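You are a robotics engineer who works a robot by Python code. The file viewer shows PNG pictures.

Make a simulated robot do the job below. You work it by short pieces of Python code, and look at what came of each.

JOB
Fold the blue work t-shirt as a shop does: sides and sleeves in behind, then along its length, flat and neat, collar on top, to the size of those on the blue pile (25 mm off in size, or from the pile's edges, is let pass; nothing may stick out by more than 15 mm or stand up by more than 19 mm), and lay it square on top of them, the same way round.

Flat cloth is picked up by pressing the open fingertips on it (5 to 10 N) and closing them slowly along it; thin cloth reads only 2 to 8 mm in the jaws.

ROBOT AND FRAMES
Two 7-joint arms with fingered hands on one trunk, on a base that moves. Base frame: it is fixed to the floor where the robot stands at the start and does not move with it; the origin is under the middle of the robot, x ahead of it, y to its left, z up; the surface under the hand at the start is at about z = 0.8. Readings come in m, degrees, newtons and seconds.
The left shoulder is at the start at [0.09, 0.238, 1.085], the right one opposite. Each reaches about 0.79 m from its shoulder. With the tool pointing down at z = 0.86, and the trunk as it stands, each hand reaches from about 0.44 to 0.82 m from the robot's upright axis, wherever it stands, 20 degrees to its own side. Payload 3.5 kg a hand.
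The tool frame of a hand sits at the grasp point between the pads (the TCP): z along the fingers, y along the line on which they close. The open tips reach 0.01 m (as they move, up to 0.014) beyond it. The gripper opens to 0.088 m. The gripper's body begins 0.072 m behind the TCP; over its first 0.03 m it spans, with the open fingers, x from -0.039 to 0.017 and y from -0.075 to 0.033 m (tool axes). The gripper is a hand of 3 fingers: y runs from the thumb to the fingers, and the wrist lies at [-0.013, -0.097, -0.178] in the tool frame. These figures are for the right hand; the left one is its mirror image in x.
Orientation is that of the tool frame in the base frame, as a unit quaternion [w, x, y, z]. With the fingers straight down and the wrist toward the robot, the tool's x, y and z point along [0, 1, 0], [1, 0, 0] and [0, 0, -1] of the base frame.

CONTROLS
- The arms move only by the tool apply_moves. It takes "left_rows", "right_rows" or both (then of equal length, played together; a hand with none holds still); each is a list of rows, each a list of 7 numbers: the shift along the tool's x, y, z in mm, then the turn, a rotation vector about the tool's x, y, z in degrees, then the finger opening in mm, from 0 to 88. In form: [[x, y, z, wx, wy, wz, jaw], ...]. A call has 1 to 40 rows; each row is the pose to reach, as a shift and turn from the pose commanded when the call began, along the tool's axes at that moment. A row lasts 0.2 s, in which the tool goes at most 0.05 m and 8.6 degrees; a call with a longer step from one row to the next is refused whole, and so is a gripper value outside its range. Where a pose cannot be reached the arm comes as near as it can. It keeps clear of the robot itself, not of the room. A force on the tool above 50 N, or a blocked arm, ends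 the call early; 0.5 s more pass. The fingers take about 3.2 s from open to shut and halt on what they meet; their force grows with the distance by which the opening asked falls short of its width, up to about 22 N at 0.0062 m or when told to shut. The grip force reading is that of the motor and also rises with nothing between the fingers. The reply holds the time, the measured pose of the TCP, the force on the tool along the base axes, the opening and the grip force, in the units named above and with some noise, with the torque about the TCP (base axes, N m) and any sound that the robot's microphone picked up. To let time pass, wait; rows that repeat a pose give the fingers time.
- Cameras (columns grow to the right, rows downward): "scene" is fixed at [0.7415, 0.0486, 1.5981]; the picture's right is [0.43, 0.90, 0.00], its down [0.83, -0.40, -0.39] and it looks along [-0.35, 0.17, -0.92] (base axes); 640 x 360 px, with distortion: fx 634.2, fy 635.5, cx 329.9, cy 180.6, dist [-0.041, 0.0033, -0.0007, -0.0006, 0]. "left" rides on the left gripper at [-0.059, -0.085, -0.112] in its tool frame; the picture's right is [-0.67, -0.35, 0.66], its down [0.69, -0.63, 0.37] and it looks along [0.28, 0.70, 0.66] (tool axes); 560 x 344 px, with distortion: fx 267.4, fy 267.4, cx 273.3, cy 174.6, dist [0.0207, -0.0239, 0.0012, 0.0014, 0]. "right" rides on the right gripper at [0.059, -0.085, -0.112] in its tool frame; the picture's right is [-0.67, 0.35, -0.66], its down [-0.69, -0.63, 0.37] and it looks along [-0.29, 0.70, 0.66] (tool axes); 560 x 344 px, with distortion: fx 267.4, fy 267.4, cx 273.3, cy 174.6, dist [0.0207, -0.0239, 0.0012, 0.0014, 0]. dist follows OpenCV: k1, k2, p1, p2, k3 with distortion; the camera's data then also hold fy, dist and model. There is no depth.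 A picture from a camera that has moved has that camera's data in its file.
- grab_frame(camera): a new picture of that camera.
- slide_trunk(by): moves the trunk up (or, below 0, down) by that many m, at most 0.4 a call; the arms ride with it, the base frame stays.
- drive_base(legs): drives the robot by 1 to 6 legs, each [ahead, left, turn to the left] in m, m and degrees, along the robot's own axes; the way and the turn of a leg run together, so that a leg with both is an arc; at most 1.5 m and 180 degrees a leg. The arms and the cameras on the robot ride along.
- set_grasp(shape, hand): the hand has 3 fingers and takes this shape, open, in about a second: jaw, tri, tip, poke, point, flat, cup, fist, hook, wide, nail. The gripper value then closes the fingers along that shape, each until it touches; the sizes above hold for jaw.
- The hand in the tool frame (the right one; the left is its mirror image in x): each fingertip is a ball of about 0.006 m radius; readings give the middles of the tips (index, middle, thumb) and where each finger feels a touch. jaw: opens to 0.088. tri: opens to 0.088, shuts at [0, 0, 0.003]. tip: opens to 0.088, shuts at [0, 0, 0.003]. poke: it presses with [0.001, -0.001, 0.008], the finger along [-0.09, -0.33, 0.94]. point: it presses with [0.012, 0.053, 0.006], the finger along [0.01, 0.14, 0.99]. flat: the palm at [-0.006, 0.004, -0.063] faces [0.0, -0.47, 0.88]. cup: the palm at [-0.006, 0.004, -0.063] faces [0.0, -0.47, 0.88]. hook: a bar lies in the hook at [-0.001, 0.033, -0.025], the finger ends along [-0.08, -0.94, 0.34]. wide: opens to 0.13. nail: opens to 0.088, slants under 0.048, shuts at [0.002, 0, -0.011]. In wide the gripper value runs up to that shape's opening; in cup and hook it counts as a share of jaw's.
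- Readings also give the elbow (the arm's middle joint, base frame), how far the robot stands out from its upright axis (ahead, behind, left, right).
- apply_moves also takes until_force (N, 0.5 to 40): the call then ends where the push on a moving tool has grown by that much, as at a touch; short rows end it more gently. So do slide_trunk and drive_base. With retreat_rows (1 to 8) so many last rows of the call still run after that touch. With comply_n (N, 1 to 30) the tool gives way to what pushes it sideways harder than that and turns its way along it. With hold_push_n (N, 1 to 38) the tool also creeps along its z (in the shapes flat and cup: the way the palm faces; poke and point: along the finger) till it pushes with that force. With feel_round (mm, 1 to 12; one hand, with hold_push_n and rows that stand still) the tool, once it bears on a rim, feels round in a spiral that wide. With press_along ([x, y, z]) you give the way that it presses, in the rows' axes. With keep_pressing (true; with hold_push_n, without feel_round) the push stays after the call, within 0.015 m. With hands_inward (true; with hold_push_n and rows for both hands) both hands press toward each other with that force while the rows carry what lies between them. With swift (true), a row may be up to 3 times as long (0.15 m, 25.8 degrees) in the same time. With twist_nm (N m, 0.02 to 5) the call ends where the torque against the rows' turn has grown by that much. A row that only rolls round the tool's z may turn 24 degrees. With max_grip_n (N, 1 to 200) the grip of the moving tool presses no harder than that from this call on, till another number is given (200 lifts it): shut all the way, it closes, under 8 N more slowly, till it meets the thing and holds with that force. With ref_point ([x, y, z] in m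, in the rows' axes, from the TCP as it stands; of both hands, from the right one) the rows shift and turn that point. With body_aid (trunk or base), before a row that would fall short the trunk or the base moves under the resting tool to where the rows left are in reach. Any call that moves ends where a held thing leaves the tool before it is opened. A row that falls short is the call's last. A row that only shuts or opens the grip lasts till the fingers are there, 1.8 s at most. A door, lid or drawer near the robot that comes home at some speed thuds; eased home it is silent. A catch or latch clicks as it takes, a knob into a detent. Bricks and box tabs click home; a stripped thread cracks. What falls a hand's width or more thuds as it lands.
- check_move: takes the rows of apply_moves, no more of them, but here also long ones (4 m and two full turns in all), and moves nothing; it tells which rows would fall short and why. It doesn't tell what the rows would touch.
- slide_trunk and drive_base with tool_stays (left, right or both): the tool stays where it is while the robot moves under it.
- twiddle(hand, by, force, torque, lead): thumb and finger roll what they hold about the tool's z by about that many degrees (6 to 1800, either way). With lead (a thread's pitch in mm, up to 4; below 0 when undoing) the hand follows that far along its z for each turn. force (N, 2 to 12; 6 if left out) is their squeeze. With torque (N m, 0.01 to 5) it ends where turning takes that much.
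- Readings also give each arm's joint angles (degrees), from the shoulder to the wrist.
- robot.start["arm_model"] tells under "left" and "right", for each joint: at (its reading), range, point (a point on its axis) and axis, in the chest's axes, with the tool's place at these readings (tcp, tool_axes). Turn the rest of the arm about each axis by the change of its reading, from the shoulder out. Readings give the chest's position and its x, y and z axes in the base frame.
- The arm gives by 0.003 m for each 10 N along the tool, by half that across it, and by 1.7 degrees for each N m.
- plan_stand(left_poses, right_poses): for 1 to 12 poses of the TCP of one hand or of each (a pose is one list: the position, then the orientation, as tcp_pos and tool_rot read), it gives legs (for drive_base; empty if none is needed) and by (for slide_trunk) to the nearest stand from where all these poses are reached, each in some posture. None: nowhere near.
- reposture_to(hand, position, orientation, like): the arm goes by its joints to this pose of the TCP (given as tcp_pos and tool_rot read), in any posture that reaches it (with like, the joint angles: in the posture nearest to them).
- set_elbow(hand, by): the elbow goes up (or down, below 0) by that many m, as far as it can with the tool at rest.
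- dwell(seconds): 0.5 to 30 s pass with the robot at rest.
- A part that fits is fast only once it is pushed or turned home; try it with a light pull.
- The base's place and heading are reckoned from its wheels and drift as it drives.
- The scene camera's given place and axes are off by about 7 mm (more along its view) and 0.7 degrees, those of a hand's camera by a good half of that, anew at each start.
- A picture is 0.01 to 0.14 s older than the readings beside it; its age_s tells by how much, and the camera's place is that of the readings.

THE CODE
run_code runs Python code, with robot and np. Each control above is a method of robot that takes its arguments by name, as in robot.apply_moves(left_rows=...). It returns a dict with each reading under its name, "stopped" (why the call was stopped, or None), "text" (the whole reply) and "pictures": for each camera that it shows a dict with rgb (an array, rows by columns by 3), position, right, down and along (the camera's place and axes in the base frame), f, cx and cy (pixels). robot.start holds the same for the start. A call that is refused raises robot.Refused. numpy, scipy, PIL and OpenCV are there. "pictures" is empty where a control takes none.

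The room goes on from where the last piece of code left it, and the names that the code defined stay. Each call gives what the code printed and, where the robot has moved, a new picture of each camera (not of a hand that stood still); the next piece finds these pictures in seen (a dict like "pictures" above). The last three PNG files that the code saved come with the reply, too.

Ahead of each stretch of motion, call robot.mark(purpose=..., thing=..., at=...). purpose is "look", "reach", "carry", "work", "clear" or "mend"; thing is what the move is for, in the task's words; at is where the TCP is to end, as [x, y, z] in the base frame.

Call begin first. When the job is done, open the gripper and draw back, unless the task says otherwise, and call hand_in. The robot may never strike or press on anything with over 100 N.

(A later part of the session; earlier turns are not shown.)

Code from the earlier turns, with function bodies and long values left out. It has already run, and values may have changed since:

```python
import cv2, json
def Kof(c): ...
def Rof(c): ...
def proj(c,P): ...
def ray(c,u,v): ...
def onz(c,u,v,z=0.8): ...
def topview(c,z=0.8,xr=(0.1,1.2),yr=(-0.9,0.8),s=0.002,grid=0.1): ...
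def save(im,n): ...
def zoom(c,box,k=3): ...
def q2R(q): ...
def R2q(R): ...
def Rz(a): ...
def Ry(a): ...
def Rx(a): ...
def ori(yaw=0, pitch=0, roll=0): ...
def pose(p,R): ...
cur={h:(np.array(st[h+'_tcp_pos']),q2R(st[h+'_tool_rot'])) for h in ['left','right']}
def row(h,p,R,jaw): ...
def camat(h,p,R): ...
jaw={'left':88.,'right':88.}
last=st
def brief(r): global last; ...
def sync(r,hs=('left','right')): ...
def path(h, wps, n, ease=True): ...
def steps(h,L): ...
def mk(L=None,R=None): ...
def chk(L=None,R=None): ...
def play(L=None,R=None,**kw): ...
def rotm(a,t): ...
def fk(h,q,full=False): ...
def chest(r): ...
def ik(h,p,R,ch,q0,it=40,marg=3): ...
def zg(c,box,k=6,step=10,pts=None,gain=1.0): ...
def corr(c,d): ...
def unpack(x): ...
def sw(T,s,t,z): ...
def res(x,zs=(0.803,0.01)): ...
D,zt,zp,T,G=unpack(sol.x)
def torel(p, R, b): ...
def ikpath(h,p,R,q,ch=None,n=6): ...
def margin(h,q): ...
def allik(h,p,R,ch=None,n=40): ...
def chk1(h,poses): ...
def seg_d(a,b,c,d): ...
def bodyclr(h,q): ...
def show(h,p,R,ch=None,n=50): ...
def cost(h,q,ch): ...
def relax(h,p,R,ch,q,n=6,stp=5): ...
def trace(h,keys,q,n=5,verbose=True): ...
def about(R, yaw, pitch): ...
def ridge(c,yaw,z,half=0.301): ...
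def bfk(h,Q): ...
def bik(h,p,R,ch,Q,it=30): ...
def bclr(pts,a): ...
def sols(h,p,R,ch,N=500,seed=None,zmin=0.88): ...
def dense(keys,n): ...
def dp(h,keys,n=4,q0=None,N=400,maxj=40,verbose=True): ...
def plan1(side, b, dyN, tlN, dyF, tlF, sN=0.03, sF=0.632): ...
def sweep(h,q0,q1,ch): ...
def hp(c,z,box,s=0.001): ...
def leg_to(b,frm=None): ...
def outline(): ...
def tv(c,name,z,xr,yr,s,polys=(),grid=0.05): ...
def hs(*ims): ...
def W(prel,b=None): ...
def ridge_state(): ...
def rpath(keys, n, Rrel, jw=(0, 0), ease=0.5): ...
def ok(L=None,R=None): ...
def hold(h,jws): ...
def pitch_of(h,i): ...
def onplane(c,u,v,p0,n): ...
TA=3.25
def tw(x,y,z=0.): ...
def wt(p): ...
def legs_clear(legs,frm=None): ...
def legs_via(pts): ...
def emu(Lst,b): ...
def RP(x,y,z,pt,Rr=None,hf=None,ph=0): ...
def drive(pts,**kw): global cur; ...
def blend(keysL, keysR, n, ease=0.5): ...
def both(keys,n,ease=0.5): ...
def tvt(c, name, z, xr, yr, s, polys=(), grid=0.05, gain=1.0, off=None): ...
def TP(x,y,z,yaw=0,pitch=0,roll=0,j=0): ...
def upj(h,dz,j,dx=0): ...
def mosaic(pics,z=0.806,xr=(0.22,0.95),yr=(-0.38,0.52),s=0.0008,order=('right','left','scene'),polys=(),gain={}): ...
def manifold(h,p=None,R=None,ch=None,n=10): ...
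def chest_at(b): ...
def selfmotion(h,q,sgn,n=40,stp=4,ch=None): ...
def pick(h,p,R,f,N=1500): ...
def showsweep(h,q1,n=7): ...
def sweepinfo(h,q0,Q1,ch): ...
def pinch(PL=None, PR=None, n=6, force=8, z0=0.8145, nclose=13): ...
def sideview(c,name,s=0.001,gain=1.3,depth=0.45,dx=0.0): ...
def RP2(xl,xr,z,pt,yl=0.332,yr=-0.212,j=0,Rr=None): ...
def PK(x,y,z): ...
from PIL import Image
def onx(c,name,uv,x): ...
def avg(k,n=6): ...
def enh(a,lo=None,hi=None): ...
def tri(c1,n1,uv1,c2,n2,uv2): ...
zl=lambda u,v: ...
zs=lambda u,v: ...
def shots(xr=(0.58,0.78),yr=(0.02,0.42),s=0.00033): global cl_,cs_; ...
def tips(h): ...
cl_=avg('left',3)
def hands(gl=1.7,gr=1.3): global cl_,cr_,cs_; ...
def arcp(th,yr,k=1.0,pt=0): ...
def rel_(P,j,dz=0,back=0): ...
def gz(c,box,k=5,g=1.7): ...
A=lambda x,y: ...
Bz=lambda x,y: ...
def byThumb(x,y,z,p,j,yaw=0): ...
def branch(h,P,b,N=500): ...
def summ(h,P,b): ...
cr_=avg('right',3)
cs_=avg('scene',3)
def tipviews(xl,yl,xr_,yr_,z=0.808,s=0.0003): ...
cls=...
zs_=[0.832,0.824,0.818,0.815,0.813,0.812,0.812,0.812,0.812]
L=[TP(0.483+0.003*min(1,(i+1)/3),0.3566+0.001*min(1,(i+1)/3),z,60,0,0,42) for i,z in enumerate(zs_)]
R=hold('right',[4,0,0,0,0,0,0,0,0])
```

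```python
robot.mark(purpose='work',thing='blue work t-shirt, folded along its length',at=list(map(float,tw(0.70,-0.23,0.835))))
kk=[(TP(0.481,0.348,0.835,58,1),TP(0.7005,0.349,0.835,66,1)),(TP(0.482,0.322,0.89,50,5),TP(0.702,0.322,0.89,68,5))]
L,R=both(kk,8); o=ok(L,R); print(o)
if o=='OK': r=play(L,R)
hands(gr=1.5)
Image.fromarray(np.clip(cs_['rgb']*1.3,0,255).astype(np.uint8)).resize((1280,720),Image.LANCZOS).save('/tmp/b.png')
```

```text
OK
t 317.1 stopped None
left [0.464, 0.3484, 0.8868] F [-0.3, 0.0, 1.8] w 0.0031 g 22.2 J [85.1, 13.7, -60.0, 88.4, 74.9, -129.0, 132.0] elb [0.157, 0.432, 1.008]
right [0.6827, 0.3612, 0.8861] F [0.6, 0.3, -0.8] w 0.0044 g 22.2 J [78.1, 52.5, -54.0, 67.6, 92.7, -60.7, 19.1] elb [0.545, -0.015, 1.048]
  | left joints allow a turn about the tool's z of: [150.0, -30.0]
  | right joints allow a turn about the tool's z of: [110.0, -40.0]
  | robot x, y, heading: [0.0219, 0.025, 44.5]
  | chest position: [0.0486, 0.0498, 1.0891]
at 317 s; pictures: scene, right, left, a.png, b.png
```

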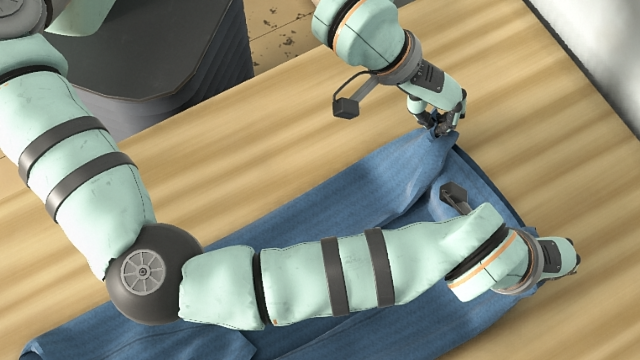

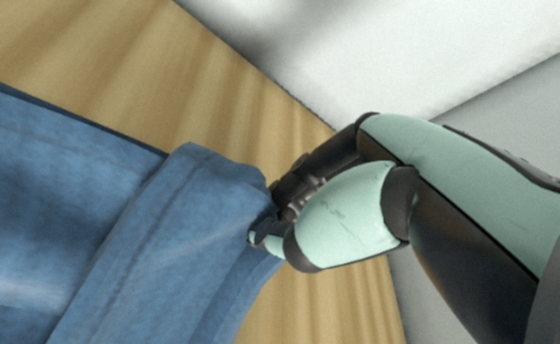

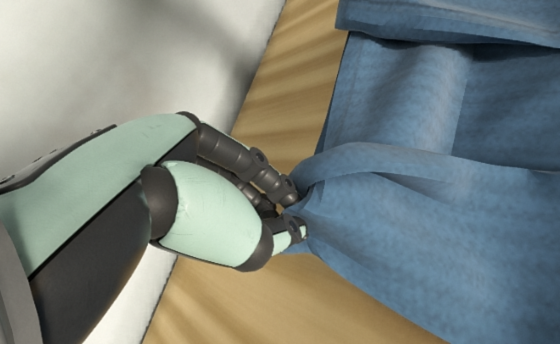

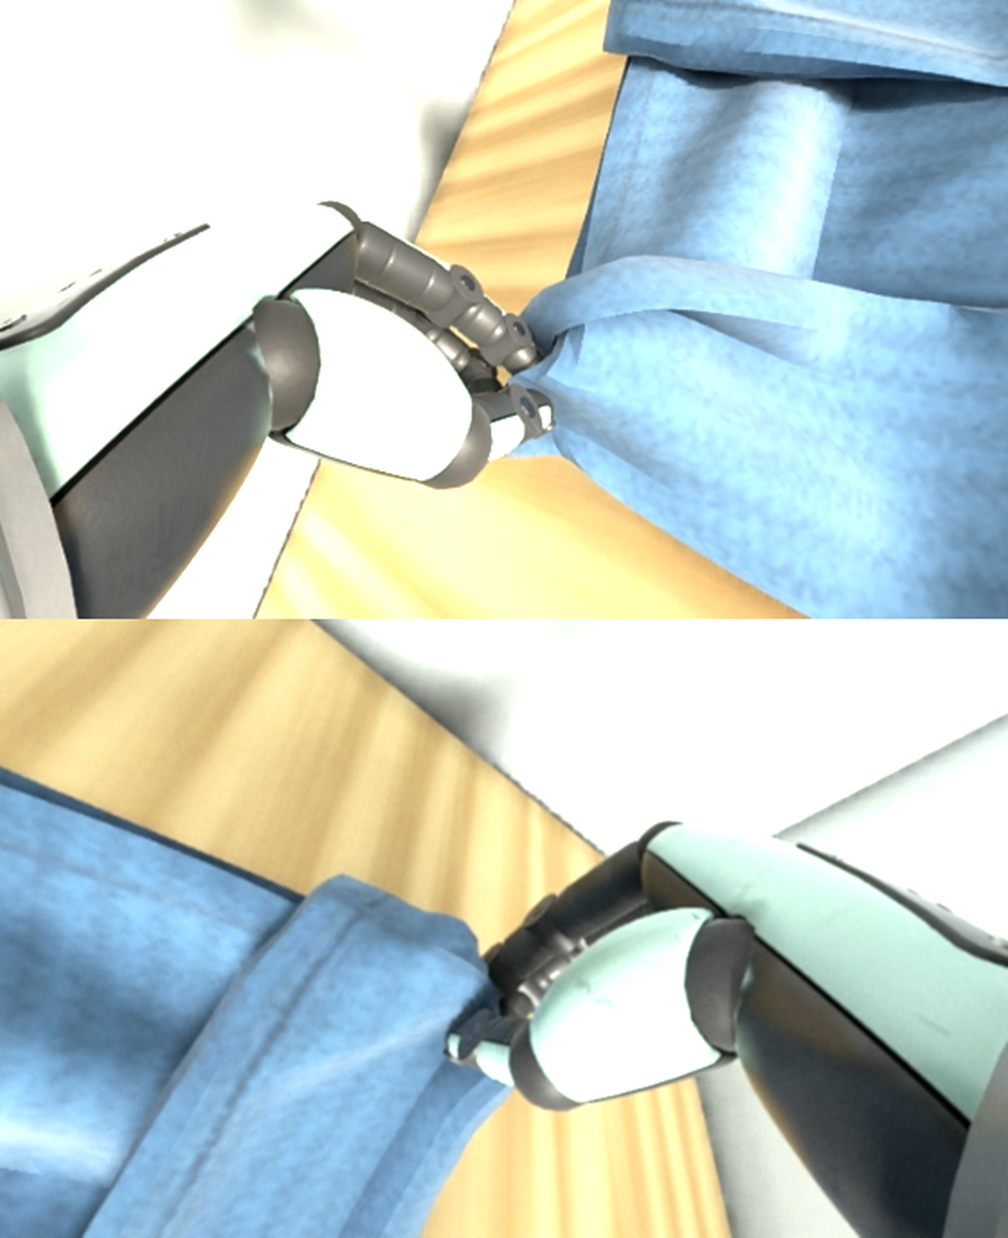

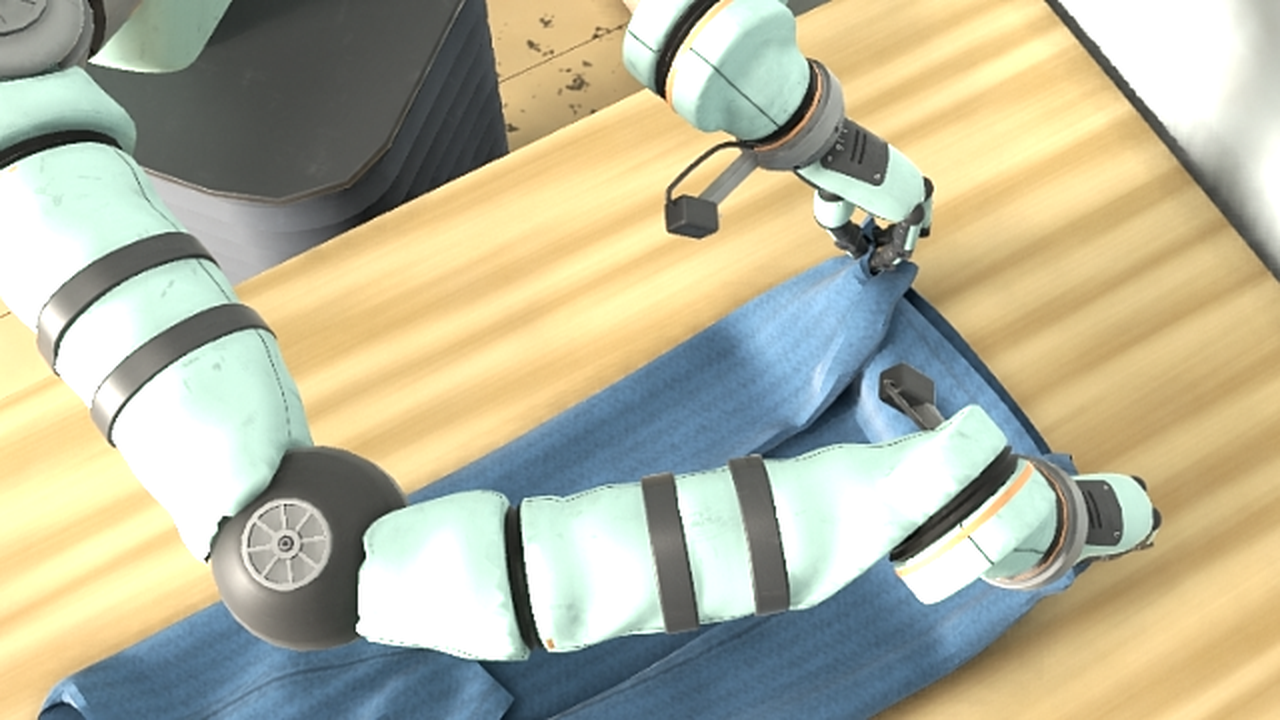

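```python
def curve3(c1,n1,pts1,c2,n2,pts2):
    a=corr(c1,D[n1]); b=corr(c2,D[n2]); P2=np.array(pts2,float)
    P2=np.vstack([np.linspace(P2[i],P2[i+1],60) for i in range(len(P2)-1)])
    for uv in pts1:
        d=ray(a,*uv); zs=np.linspace(0.78,1.3,1500); X=a['position']+d*((zs-a['position'][2])/d[2])[:,None]
        q=proj(b,X); dd=np.linalg.norm(q[:,None]-P2[None],axis=2).min(1); i=np.nanargmin(dd); print(uv,wt(X[i]).round(3),round(dd[i],1))
curve3(cs_,'scene',[(458,146),(475,161),(492,178),(510,200),(525,224)],cr_,'right',[(0,82),(85,119),(168,154)])
print()
curve3(cs_,'scene',[(458,146),(475,161),(492,178),(510,200),(525,224)],cl_,'left',[(313,156),(324,128),(336,80),(349,33)])
Image.fromarray(gz(cs_,(400,100,600,320),5,1.4)).save('/tmp/b.png')
```

```text
(458, 146) [0.495 0.377 0.78 ] 1473.3
(475, 161) [0.527 0.385 0.78 ] 70.1
(492, 178) [0.577 0.359 0.849] 0.4
(510, 200) [0.613 0.363 0.847] 0.3
(525, 224) [0.651 0.352 0.864] 0.3

(458, 146) [0.527 0.332 0.881] 8.7
(475, 161) [0.548 0.351 0.856] 0.1
(492, 178) [0.575 0.362 0.843] 0.1
(510, 200) [0.612 0.364 0.845] 0.0
(525, 224) [0.65  0.356 0.856] 0.2
at 317 s; pictures: b.png
```

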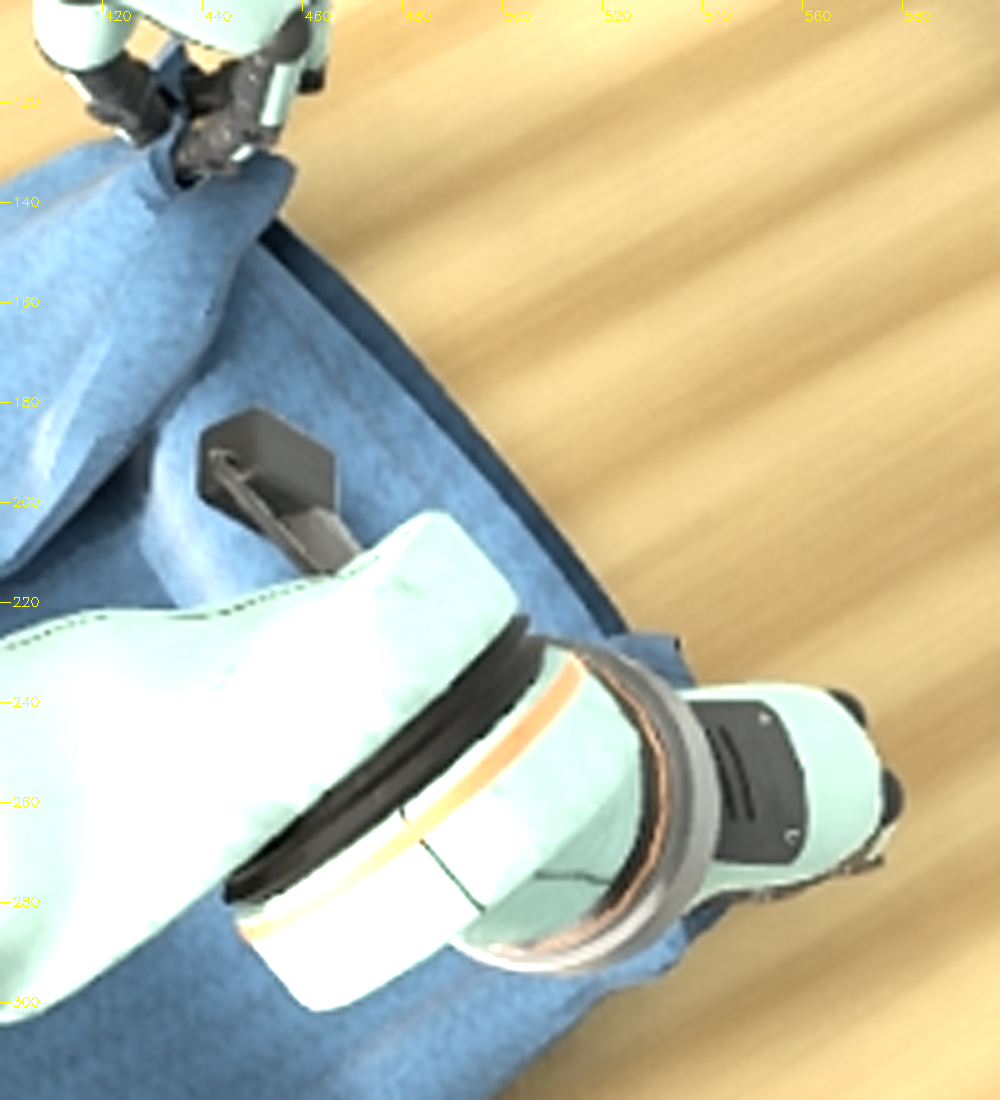

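```python
kk=[(TP(0.479,0.29,0.932,45,7),TP(0.706,0.29,0.932,69,7)),(TP(0.477,0.255,0.975,42,8),TP(0.708,0.255,0.975,70,8))]
L,R=both(kk,7); o=ok(L,R); print(o)
if o=='OK': r=play(L,R)
hands(gr=1.5)
Image.fromarray(gz(cs_,(360,60,600,300),4.5,1.4)).save('/tmp/b.png')
```

```text
OK
t 319.2 stopped None
left [0.4632, 0.2822, 0.9722] F [-1.5, -2.4, 2.5] w 0.0031 g 22.2 J [99.4, 12.8, -61.7, 93.4, 90.0, -134.1, 138.5] elb [0.182, 0.418, 1.0811]
right [0.6927, 0.2947, 0.9715] F [0.1, -0.6, -0.6] w 0.0044 g 22.4 J [77.2, 67.4, -47.8, 80.1, 103.8, -66.1, 17.4] elb [0.555, -0.085, 1.085]
  | left joints allow a turn about the tool's z of: [160.0, -30.0]
  | right joints allow a turn about the tool's z of: [140.0, -60.0]
  | robot x, y, heading: [0.0219, 0.025, 44.5]
  | chest position: [0.0486, 0.0492, 1.0888]
at 320 s; pictures: scene, right, left, a.png, b.png
```

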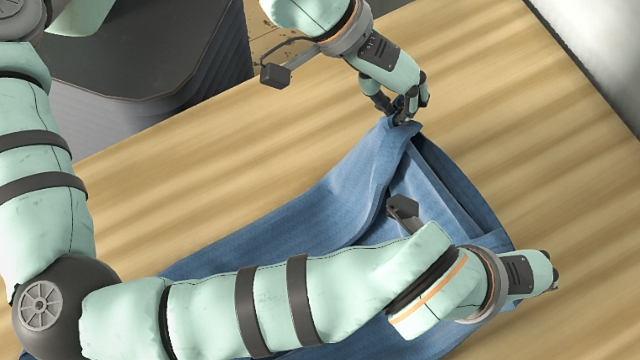

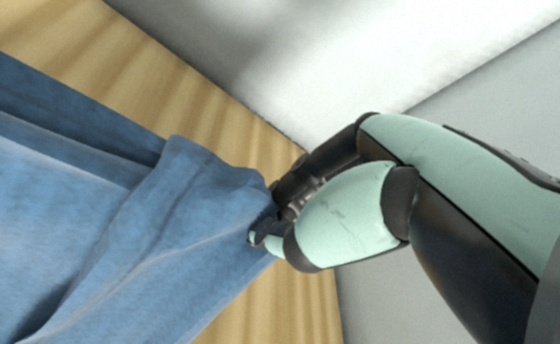

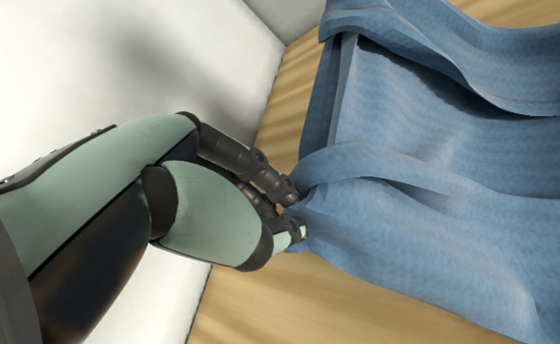

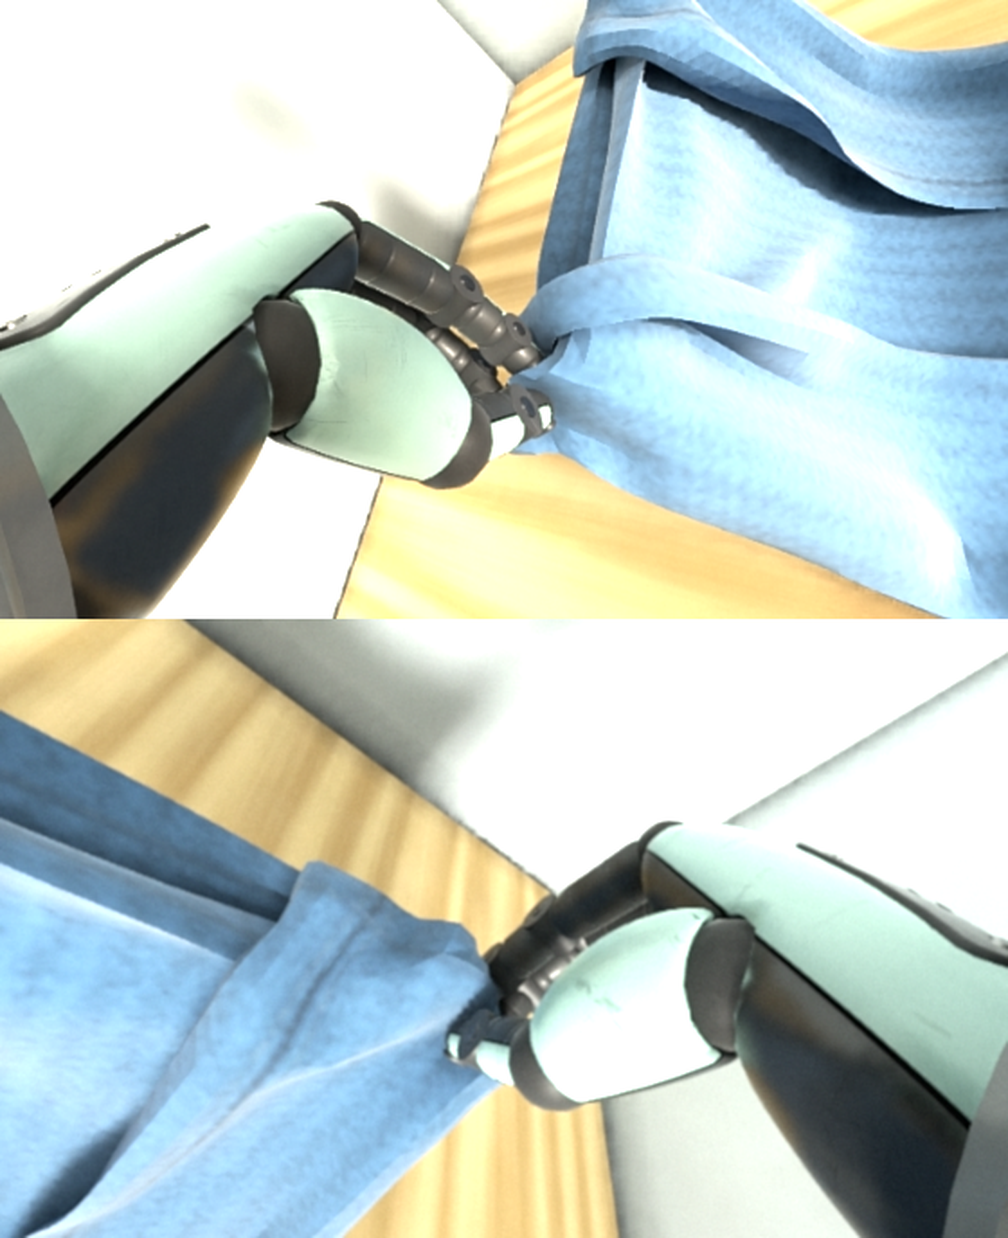

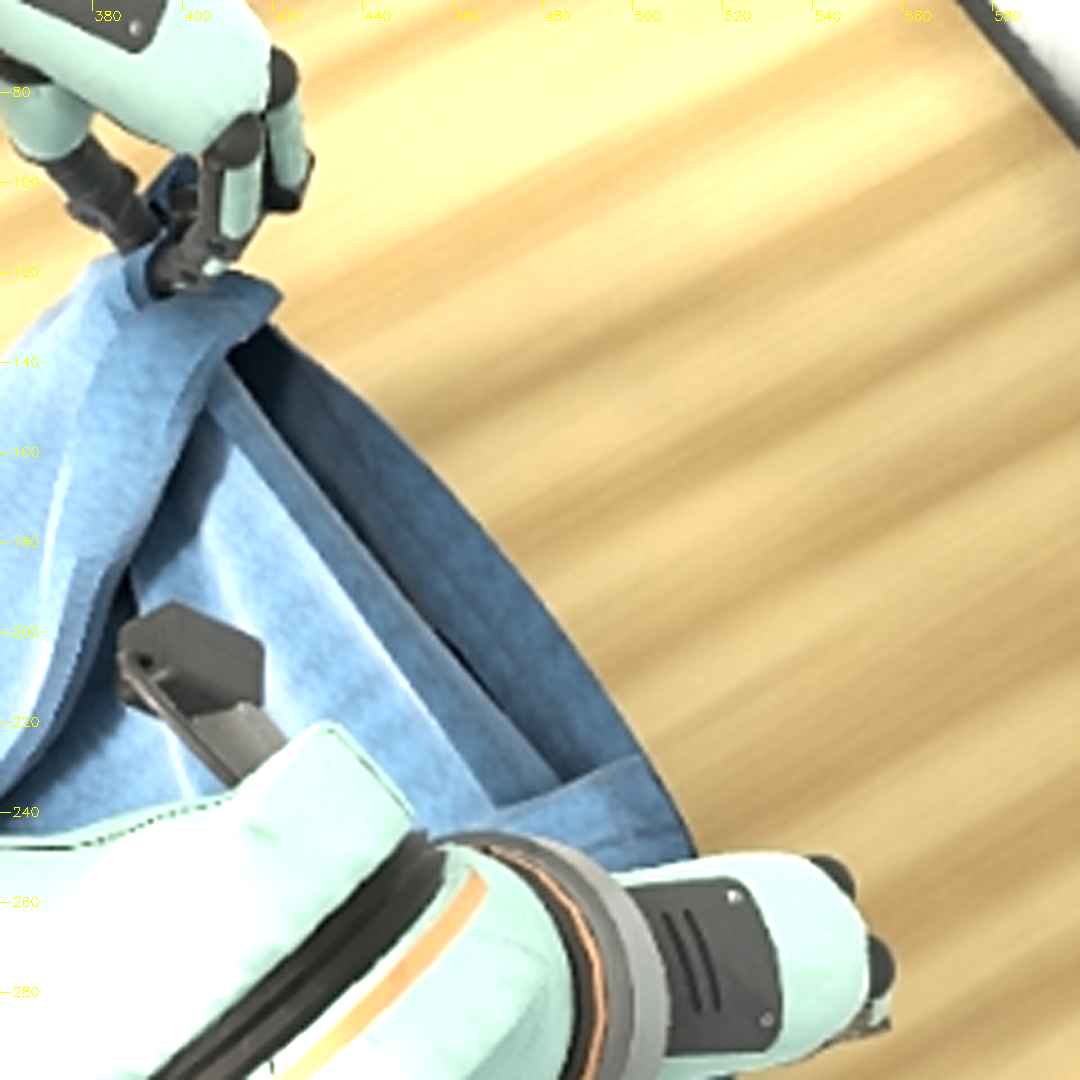

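```python
S=lambda x,y:(360+x/4.5-0.5,60+y/4.5-0.5)
print('front'); curve3(cs_,'scene',[S(272,325),S(365,398),S(445,478),S(520,570),S(590,670),S(640,752),S(695,850)],cl_,'left',[(299,160),(301,135),(307,108),(314,78),(322,42)])
curve3(cs_,'scene',[S(445,478),S(520,570),S(590,670),S(640,752)],cr_,'right',[(0,51),(50,78),(100,104),(166,140)])
print('back'); curve3(cs_,'scene',[S(228,360),S(330,500),S(440,635),S(560,778)],cl_,'left',[(329,143),(334,90),(342,33)])
curve3(cs_,'scene',[S(330,500),S(440,635),S(560,778)],cr_,'right',[(0,111),(80,143),(155,166)])
```

```text
front
(419.94444444444446, 131.72222222222223) [0.519 0.264 0.973] 6.0
(440.6111111111111, 147.94444444444446) [0.542 0.281 0.956] 0.2
(458.3888888888889, 165.72222222222223) [0.569 0.287 0.954] 0.1
(475.05555555555554, 186.16666666666669) [0.599 0.289 0.953] 0.2
(490.6111111111111, 208.38888888888889) [0.629 0.288 0.955] 0.1
(501.72222222222223, 226.61111111111111) [0.653 0.284 0.96 ] 0.2
(513.9444444444445, 248.38888888888889) [0.678 0.288 0.944] 11.2
(458.3888888888889, 165.72222222222223) [0.568 0.289 0.948] 32.3
(475.05555555555554, 186.16666666666669) [0.599 0.289 0.953] 0.3
(490.6111111111111, 208.38888888888889) [0.63  0.288 0.956] 0.3
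(501.72222222222223, 226.61111111111111) [0.653 0.286 0.956] 3.8
back
(410.1666666666667, 139.5) [0.523 0.248 0.977] 19.2
(432.8333333333333, 170.61111111111111) [0.56  0.258 0.953] 0.1
(457.27777777777777, 200.61111111111111) [0.604 0.26  0.958] 0.2
(483.94444444444446, 232.38888888888889) [0.648 0.266 0.956] 0.1
(432.8333333333333, 170.61111111111111) [0.51  0.324 0.78 ] 1494.8
(457.27777777777777, 200.61111111111111) [0.604 0.26  0.958] 0.5
(483.94444444444446, 232.38888888888889) [0.65  0.263 0.964] 1.9
at 320 s; pictures: none, as the robot has not moved
```

```python
kk=[(TP(0.478,0.215,1.015,41,8),TP(0.707,0.215,1.015,71,8)),(TP(0.478,0.175,1.048,40,8),TP(0.707,0.175,1.048,72,8))]
L,R=both(kk,6); o=ok(L,R); print(o)
if o=='OK':
    r=play(L,R)
    b=last['robot x, y, heading']; d=tw(0,-0.25,0); B3=(b[0]+d[0],b[1]+d[1],b[2]); print(B3,legs_clear(legs_via([B3])))
    r=drive([B3])
    print(wt(cur['left'][0]),wt(cur['right'][0]))
hands(gr=1.5)
Image.fromarray(np.clip(cs_['rgb']*1.3,0,255).astype(np.uint8)).resize((1280,720),Image.LANCZOS).save('/tmp/b.png')
```

```text
OK
t 321.2 stopped None
left [0.47, 0.2029, 1.0458] F [-0.3, -1.0, 0.8] w 0.0031 g 21.8 J [118.5, 7.2, -64.3, 84.8, 104.3, -131.3, 142.8] elb [0.203, 0.36, 1.172]
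right [0.6969, 0.2148, 1.0444] F [0.0, -1.3, 0.5] w 0.0044 g 22.6 J [76.4, 80.9, -42.1, 85.6, 119.0, -73.9, 13.1] elb [0.545, -0.148, 1.123]
  | left joints allow a turn about the tool's z of: [140.0, -10.0]
  | right joints allow a turn about the tool's z of: [120.0, -70.0]
  | robot x, y, heading: [0.0219, 0.025, 44.5]
  | chest position: [0.0485, 0.0481, 1.0902]
(np.float64(0.03607319689084437), np.float64(-0.2245979176393372), 44.5) (np.float64(0.024), (np.float64(0.036), np.float64(-0.225), 44.5))
t 327.9 stopped stopped in leg 1: the robot was blocked (the scanner: something stands in the base's way); the commanded pose is now the measured one
left [0.4823, -0.041, 1.0452] F [-1.3, -0.6, 4.2] w 0.0031 g 22.6 J [118.4, 7.3, -64.3, 85.0, 104.3, -131.3, 142.9] elb [0.215, 0.116, 1.172]
right [0.7095, -0.0286, 1.0442] F [0.8, -0.7, 0.2] w 0.0044 g 22.1 J [76.5, 80.9, -42.1, 85.6, 119.0, -73.9, 13.1] elb [0.558, -0.392, 1.123]
  | robot x, y, heading: [0.0332, -0.227, 44.2]
  | chest position: [0.0614, -0.196, 1.0902]
  | stops so far: 1
  | stopped in leg 1: the robot was blocked (the scanner: something stands in the base's way); the commanded pose is now the measured one
[ 0.4791999  -0.06827699  1.0452    ] [ 0.70673748 -0.06877753  1.0442    ]
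at 328 s; pictures: scene, right, left, a.png, b.png
```

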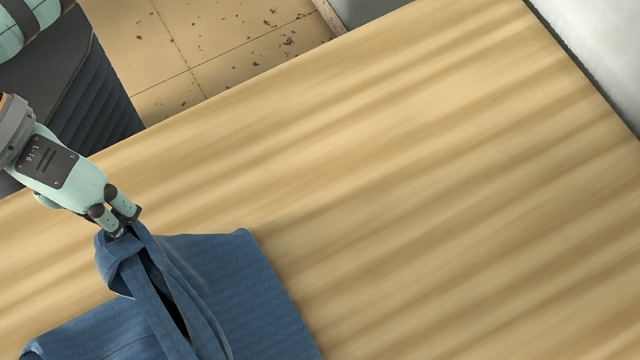

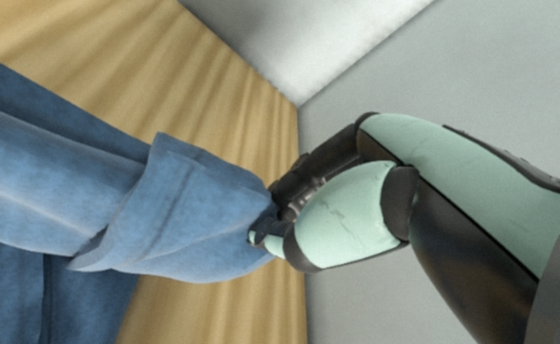

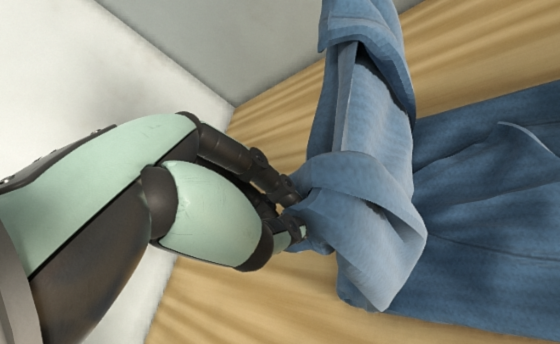

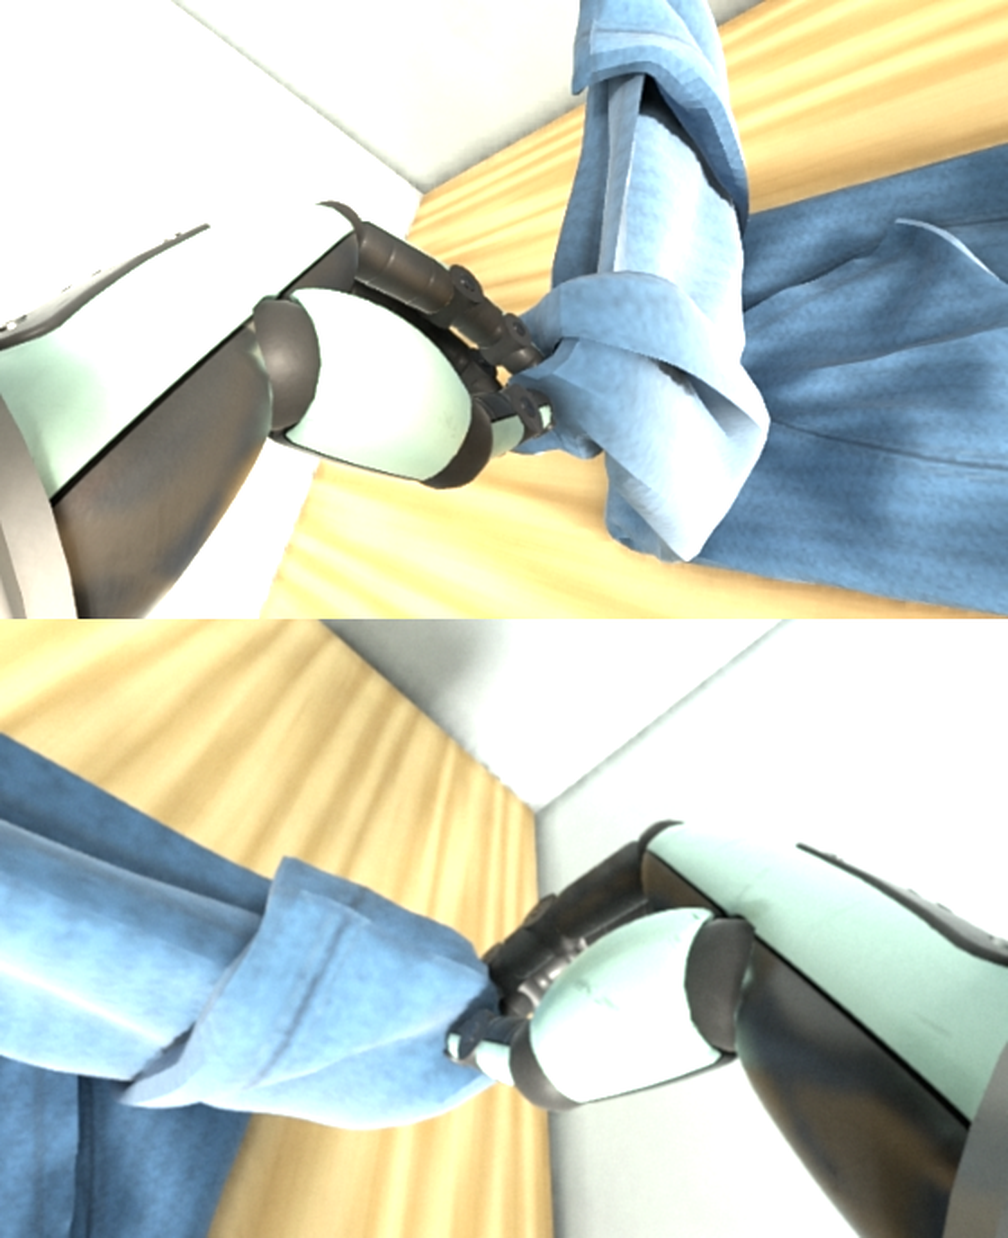

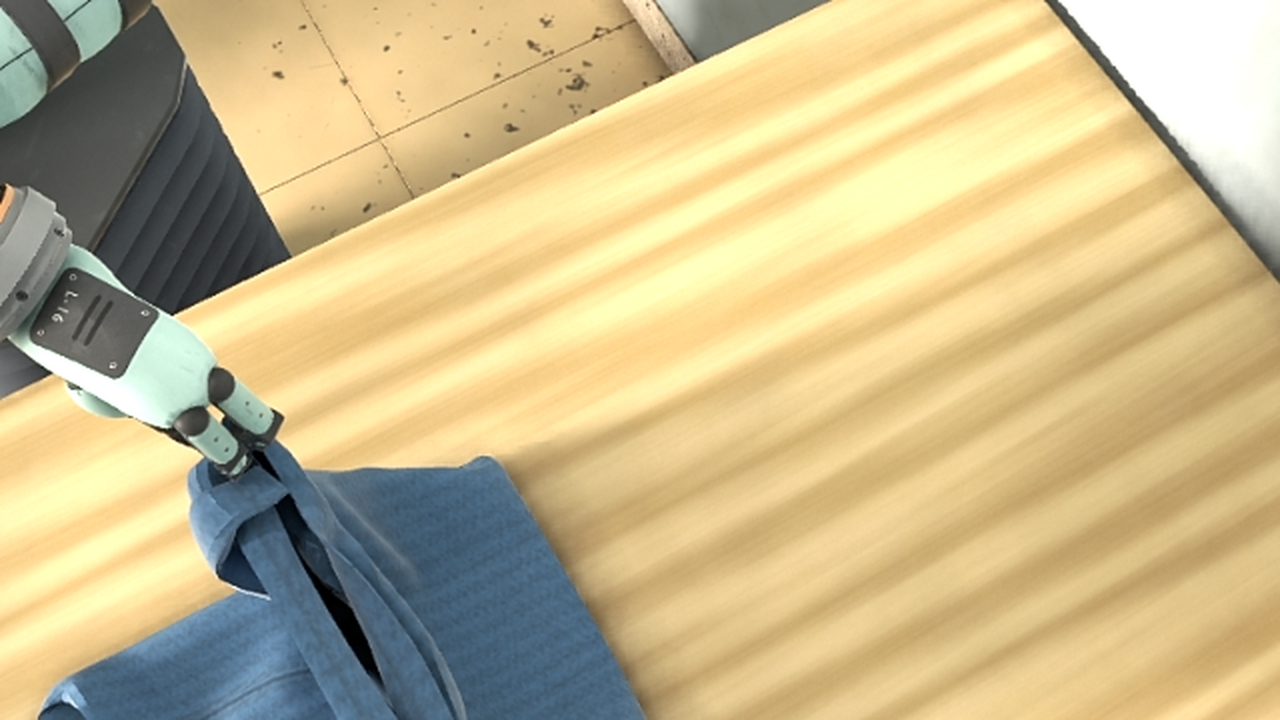

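```python
found=[]
def scan(o,name,depth=0):
    if isinstance(o,dict):
        if 'rgb' in o and 'position' in o: found.append((name,o)); return
        if depth<2:
            for k,v in o.items(): scan(v,f'{name}[{k}]',depth+1)
    elif isinstance(o,(list,tuple)) and depth<2 and len(o)<50:
        for i,v in enumerate(o): scan(v,f'{name}[{i}]',depth+1)
for k,v in list(globals().items()):
    if not k.startswith('_') and k!='found': scan(v,k)
scan(robot.start,'start')
u={}
for n,c in found:
    if c['rgb'].shape[1]==560: u[tuple(np.round(np.r_[c['position'],c['along']],2))]=(n,c)
print(len(u))
U=list(u.values())
for i,(n,c) in enumerate(U): print(i,n,np.round(c['position'],2),np.round(c['along'],2))
th=[cv2.putText(cv2.resize(np.clip(c['rgb'],0,255).astype(np.uint8),(280,172)),str(i),(5,20),0,0.7,(255,0,0),2) for i,(n,c) in enumerate(U)]
while len(th)%5: th.append(th[0]*0)
Image.fromarray(np.vstack([np.hstack(th[i:i+5]) for i in range(0,len(th),5)])).save('/tmp/a.png')
print(robot.start['text'])
```

```text
27
0 cr_ [ 0.63 -0.11  1.14] [ 0.47  0.68 -0.56]
1 cl_ [ 0.45 -0.15  1.15] [ 0.37  0.74 -0.57]
2 start[pictures][right] [0.32 0.03 1.19] [ 0.69 -0.28 -0.66]
3 start[pictures][left] [0.36 0.25 1.14] [ 0.69  0.29 -0.66]
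4 c [0.53 0.32 0.94] [ 0.63  0.33 -0.7 ]
5 P1 [ 0.41 -0.19  1.24] [ 0.31 -0.77 -0.56]
6 P2 [ 0.4  -0.45  1.12] [ 0.77 -0.4  -0.49]
7 PL2 [ 0.32 -0.17  1.06] [ 0.66  0.36 -0.66]
8 P3 [0.61 0.2  1.12] [ 0.61  0.62 -0.49]
9 PL3 [0.32 0.21 1.06] [-0.15  0.74 -0.66]
10 V1[right] [ 0.37 -0.2   1.16] [ 0.79 -0.3  -0.53]
11 V1[left] [0.26 0.32 1.  ] [ 0.68  0.33 -0.66]
12 V2[right] [0.48 0.29 0.95] [ 0.75  0.53 -0.4 ]
13 V2[left] [0.07 0.3  1.13] [ 0.77  0.24 -0.6 ]
14 V3[right] [0.45 0.29 0.89] [ 0.64  0.65 -0.4 ]
15 V4[left] [0.32 0.35 0.96] [ 0.43  0.22 -0.87]
16 V4[right] [ 0.5  -0.03  1.16] [ 0.8   0.04 -0.6 ]
17 V5[right] [ 0.48 -0.16  1.01] [ 0.75 -0.05 -0.66]
18 V5[left] [0.48 0.28 1.01] [ 0.72  0.2  -0.66]
19 V6[right] [ 0.59 -0.12  1.06] [ 0.78 -0.17 -0.6 ]
20 V7[right] [ 0.61 -0.06  1.07] [ 0.78 -0.18 -0.6 ]
21 V7[left] [0.53 0.33 1.06] [ 0.76  0.26 -0.59]
22 pics[right] [ 0.46 -0.1   1.15] [ 0.8  -0.08 -0.6 ]
23 V8[left] [0.58 0.27 1.03] [ 0.73  0.33 -0.6 ]
24 pics[left] [0.6  0.32 0.94] [ 0.69  0.33 -0.64]
25 crA [ 0.52 -0.04  1.03] [ 0.71 -0.24 -0.66]
26 crB [ 0.49 -0.04  0.9 ] [ 0.88 -0.23 -0.41]
time_s: 0.0
left_tcp_pos: [0.4498, 0.3122, 1.0303]
left_tool_rot: [-0.001, 0.708, 0.706, 0.001]
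left_force: [0.0, 0.0, 0.0]
left_wrist_torque: [0.0, 0.0, 0.0]
left_width: 0.0877
left_grip_force: 0.0
left_shape: jaw
left_fingertips: [[-0.0047, 0.0492, 0.0016], [0.0081, 0.0502, 0.0024], [0.0, -0.0499, 0.0013]]
left_joint angles: [49.7, 103.0, -15.1, 130.0, 110.2, -87.1, 78.2]
left_elbow: [0.148, 0.524, 1.165]
right_tcp_pos: [0.4039, -0.0273, 1.0728]
right_tool_rot: [-0.001, 0.707, 0.707, 0.0]
right_force: [0.0, 0.0, 0.0]
right_wrist_torque: [0.0, 0.0, 0.0]
right_width: 0.0877
right_grip_force: 0.1
right_shape: jaw
right_fingertips: [[0.0052, 0.0493, 0.0021], [-0.0087, 0.0502, 0.0032], [0.0001, -0.0501, 0.0008]]
right_joint angles: [129.6, 53.1, -75.6, 126.5, -128.1, 110.1, -113.0]
right_elbow: [0.331, -0.327, 1.272]
trunk travel left (down, up): [-0.17, 0.285]
robot x, y, heading: [0.0014, 0.0001, 0.0]
stands out: [0.51, 0.23, 0.6, 0.38]
chest position: [0.0376, 0.0012, 1.089]
chest axes: [[0.9765, -0.0002, -0.2155], [0.0, 1.0, -0.0011], [0.2155, 0.0011, 0.9765]]
at 328 s; pictures: a.png
```

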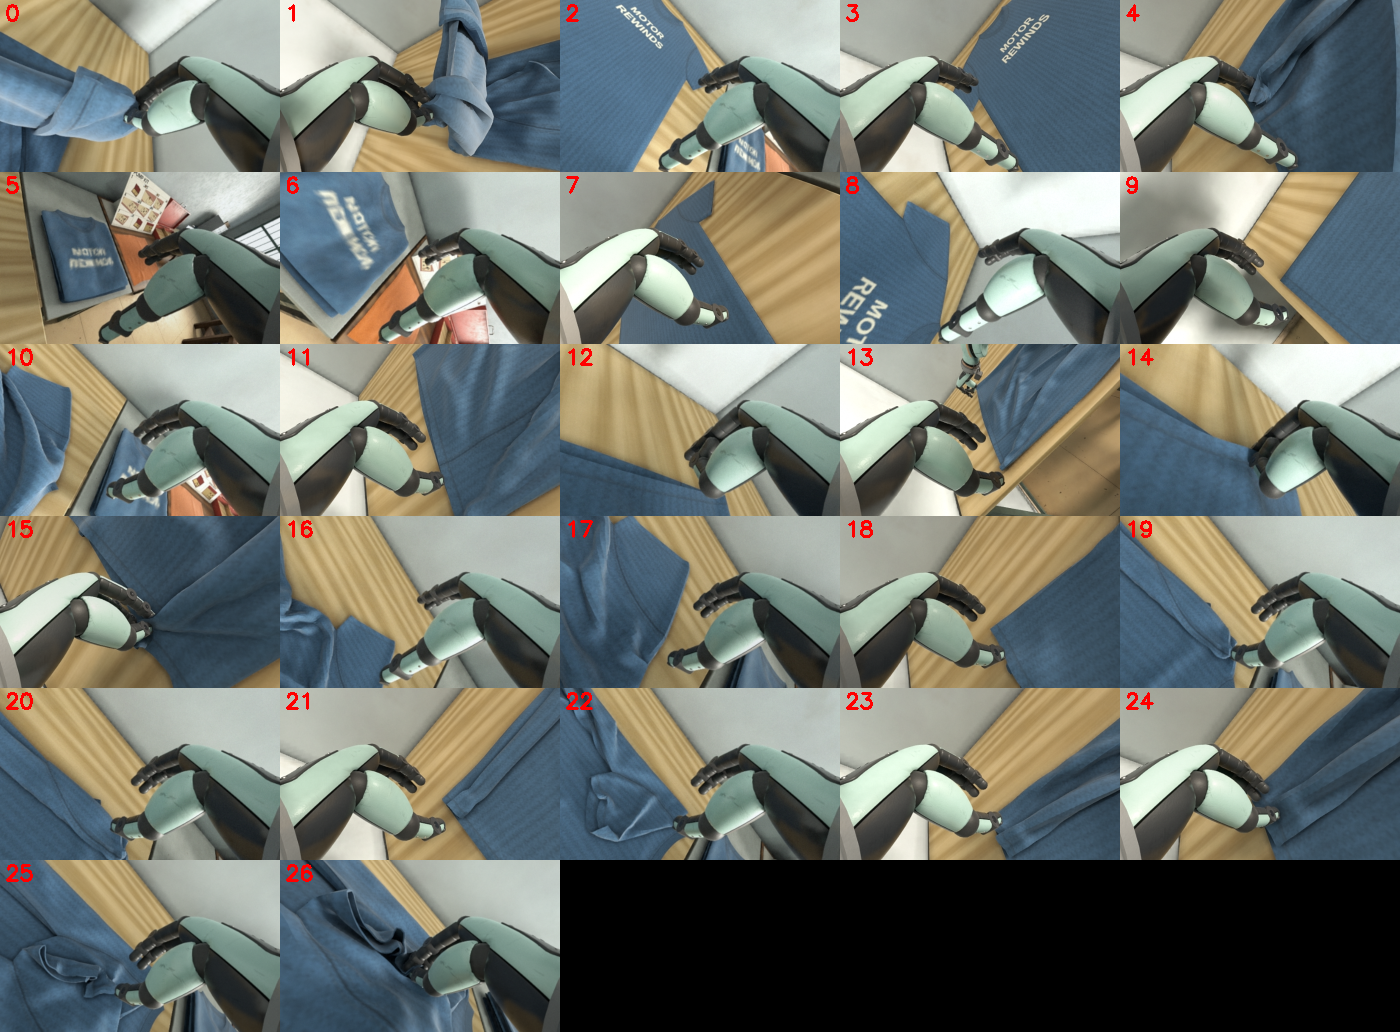

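```python
Image.fromarray(np.clip(U[5][1]['rgb']*1.5,0,255).astype(np.uint8)).resize((1400,860),Image.LANCZOS).save('/tmp/a.png')
Image.fromarray(np.clip(U[6][1]['rgb']*1.1,0,255).astype(np.uint8)).resize((1400,860),Image.LANCZOS).save('/tmp/b.png')
Image.fromarray(tvt(U[5][1],'right',0.0,(-0.2,1.0),(-1.6,-0.1),0.0015,gain=1.6,grid=0.1)).save('/tmp/c.png')
# earlier right-hand picture (hand at the near sleeve): foot of the leg at pixel (117,341), upright to (170,297)
c0=dict(cr_); Rm=ori(TA,0.5,0); p=tw(0.292,-0.102,0.845)
c0['position']=p+Rm@np.array([0.059,-0.085,-0.112]); c0['right']=Rm@np.array([-0.67,0.35,-0.66]); c0['down']=Rm@np.array([-0.69,-0.63,0.37]); c0['along']=Rm@np.array([-0.29,0.70,0.66])
for uv in [(117,341),(143,341),(200,343)]: print(uv,wt(onz(c0,*uv,0.02)).round(3))
c0['position']=c0['position']+[0,0,-0.034]
for uv in [(150,330),(280,342),(183,298),(225,294),(165,318),(195,268)]: print(uv,wt(onz(c0,*uv,0.02)).round(3),wt(onz(c0,*uv,0.2)).round(3))
```

```text
(117, 341) [ 0.291 -0.283  0.02 ]
(143, 341) [ 0.322 -0.346  0.02 ]
(200, 343) [ 0.398 -0.514  0.02 ]
(150, 330) [ 0.348 -0.335  0.02 ] [ 0.32  -0.277  0.2  ]
(280, 342) [ 0.542 -0.805  0.02 ] [ 0.475 -0.653  0.2  ]
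(183, 298) [ 0.466 -0.371  0.02 ] [ 0.414 -0.305  0.2  ]
(225, 294) [ 0.556 -0.5    0.02 ] [ 0.487 -0.409  0.2  ]
(165, 318) [ 0.393 -0.355  0.02 ] [ 0.356 -0.292  0.2  ]
(195, 268) [ 0.563 -0.351  0.02 ] [ 0.492 -0.29   0.2  ]
at 328 s; pictures: a.png, b.png, c.png
```

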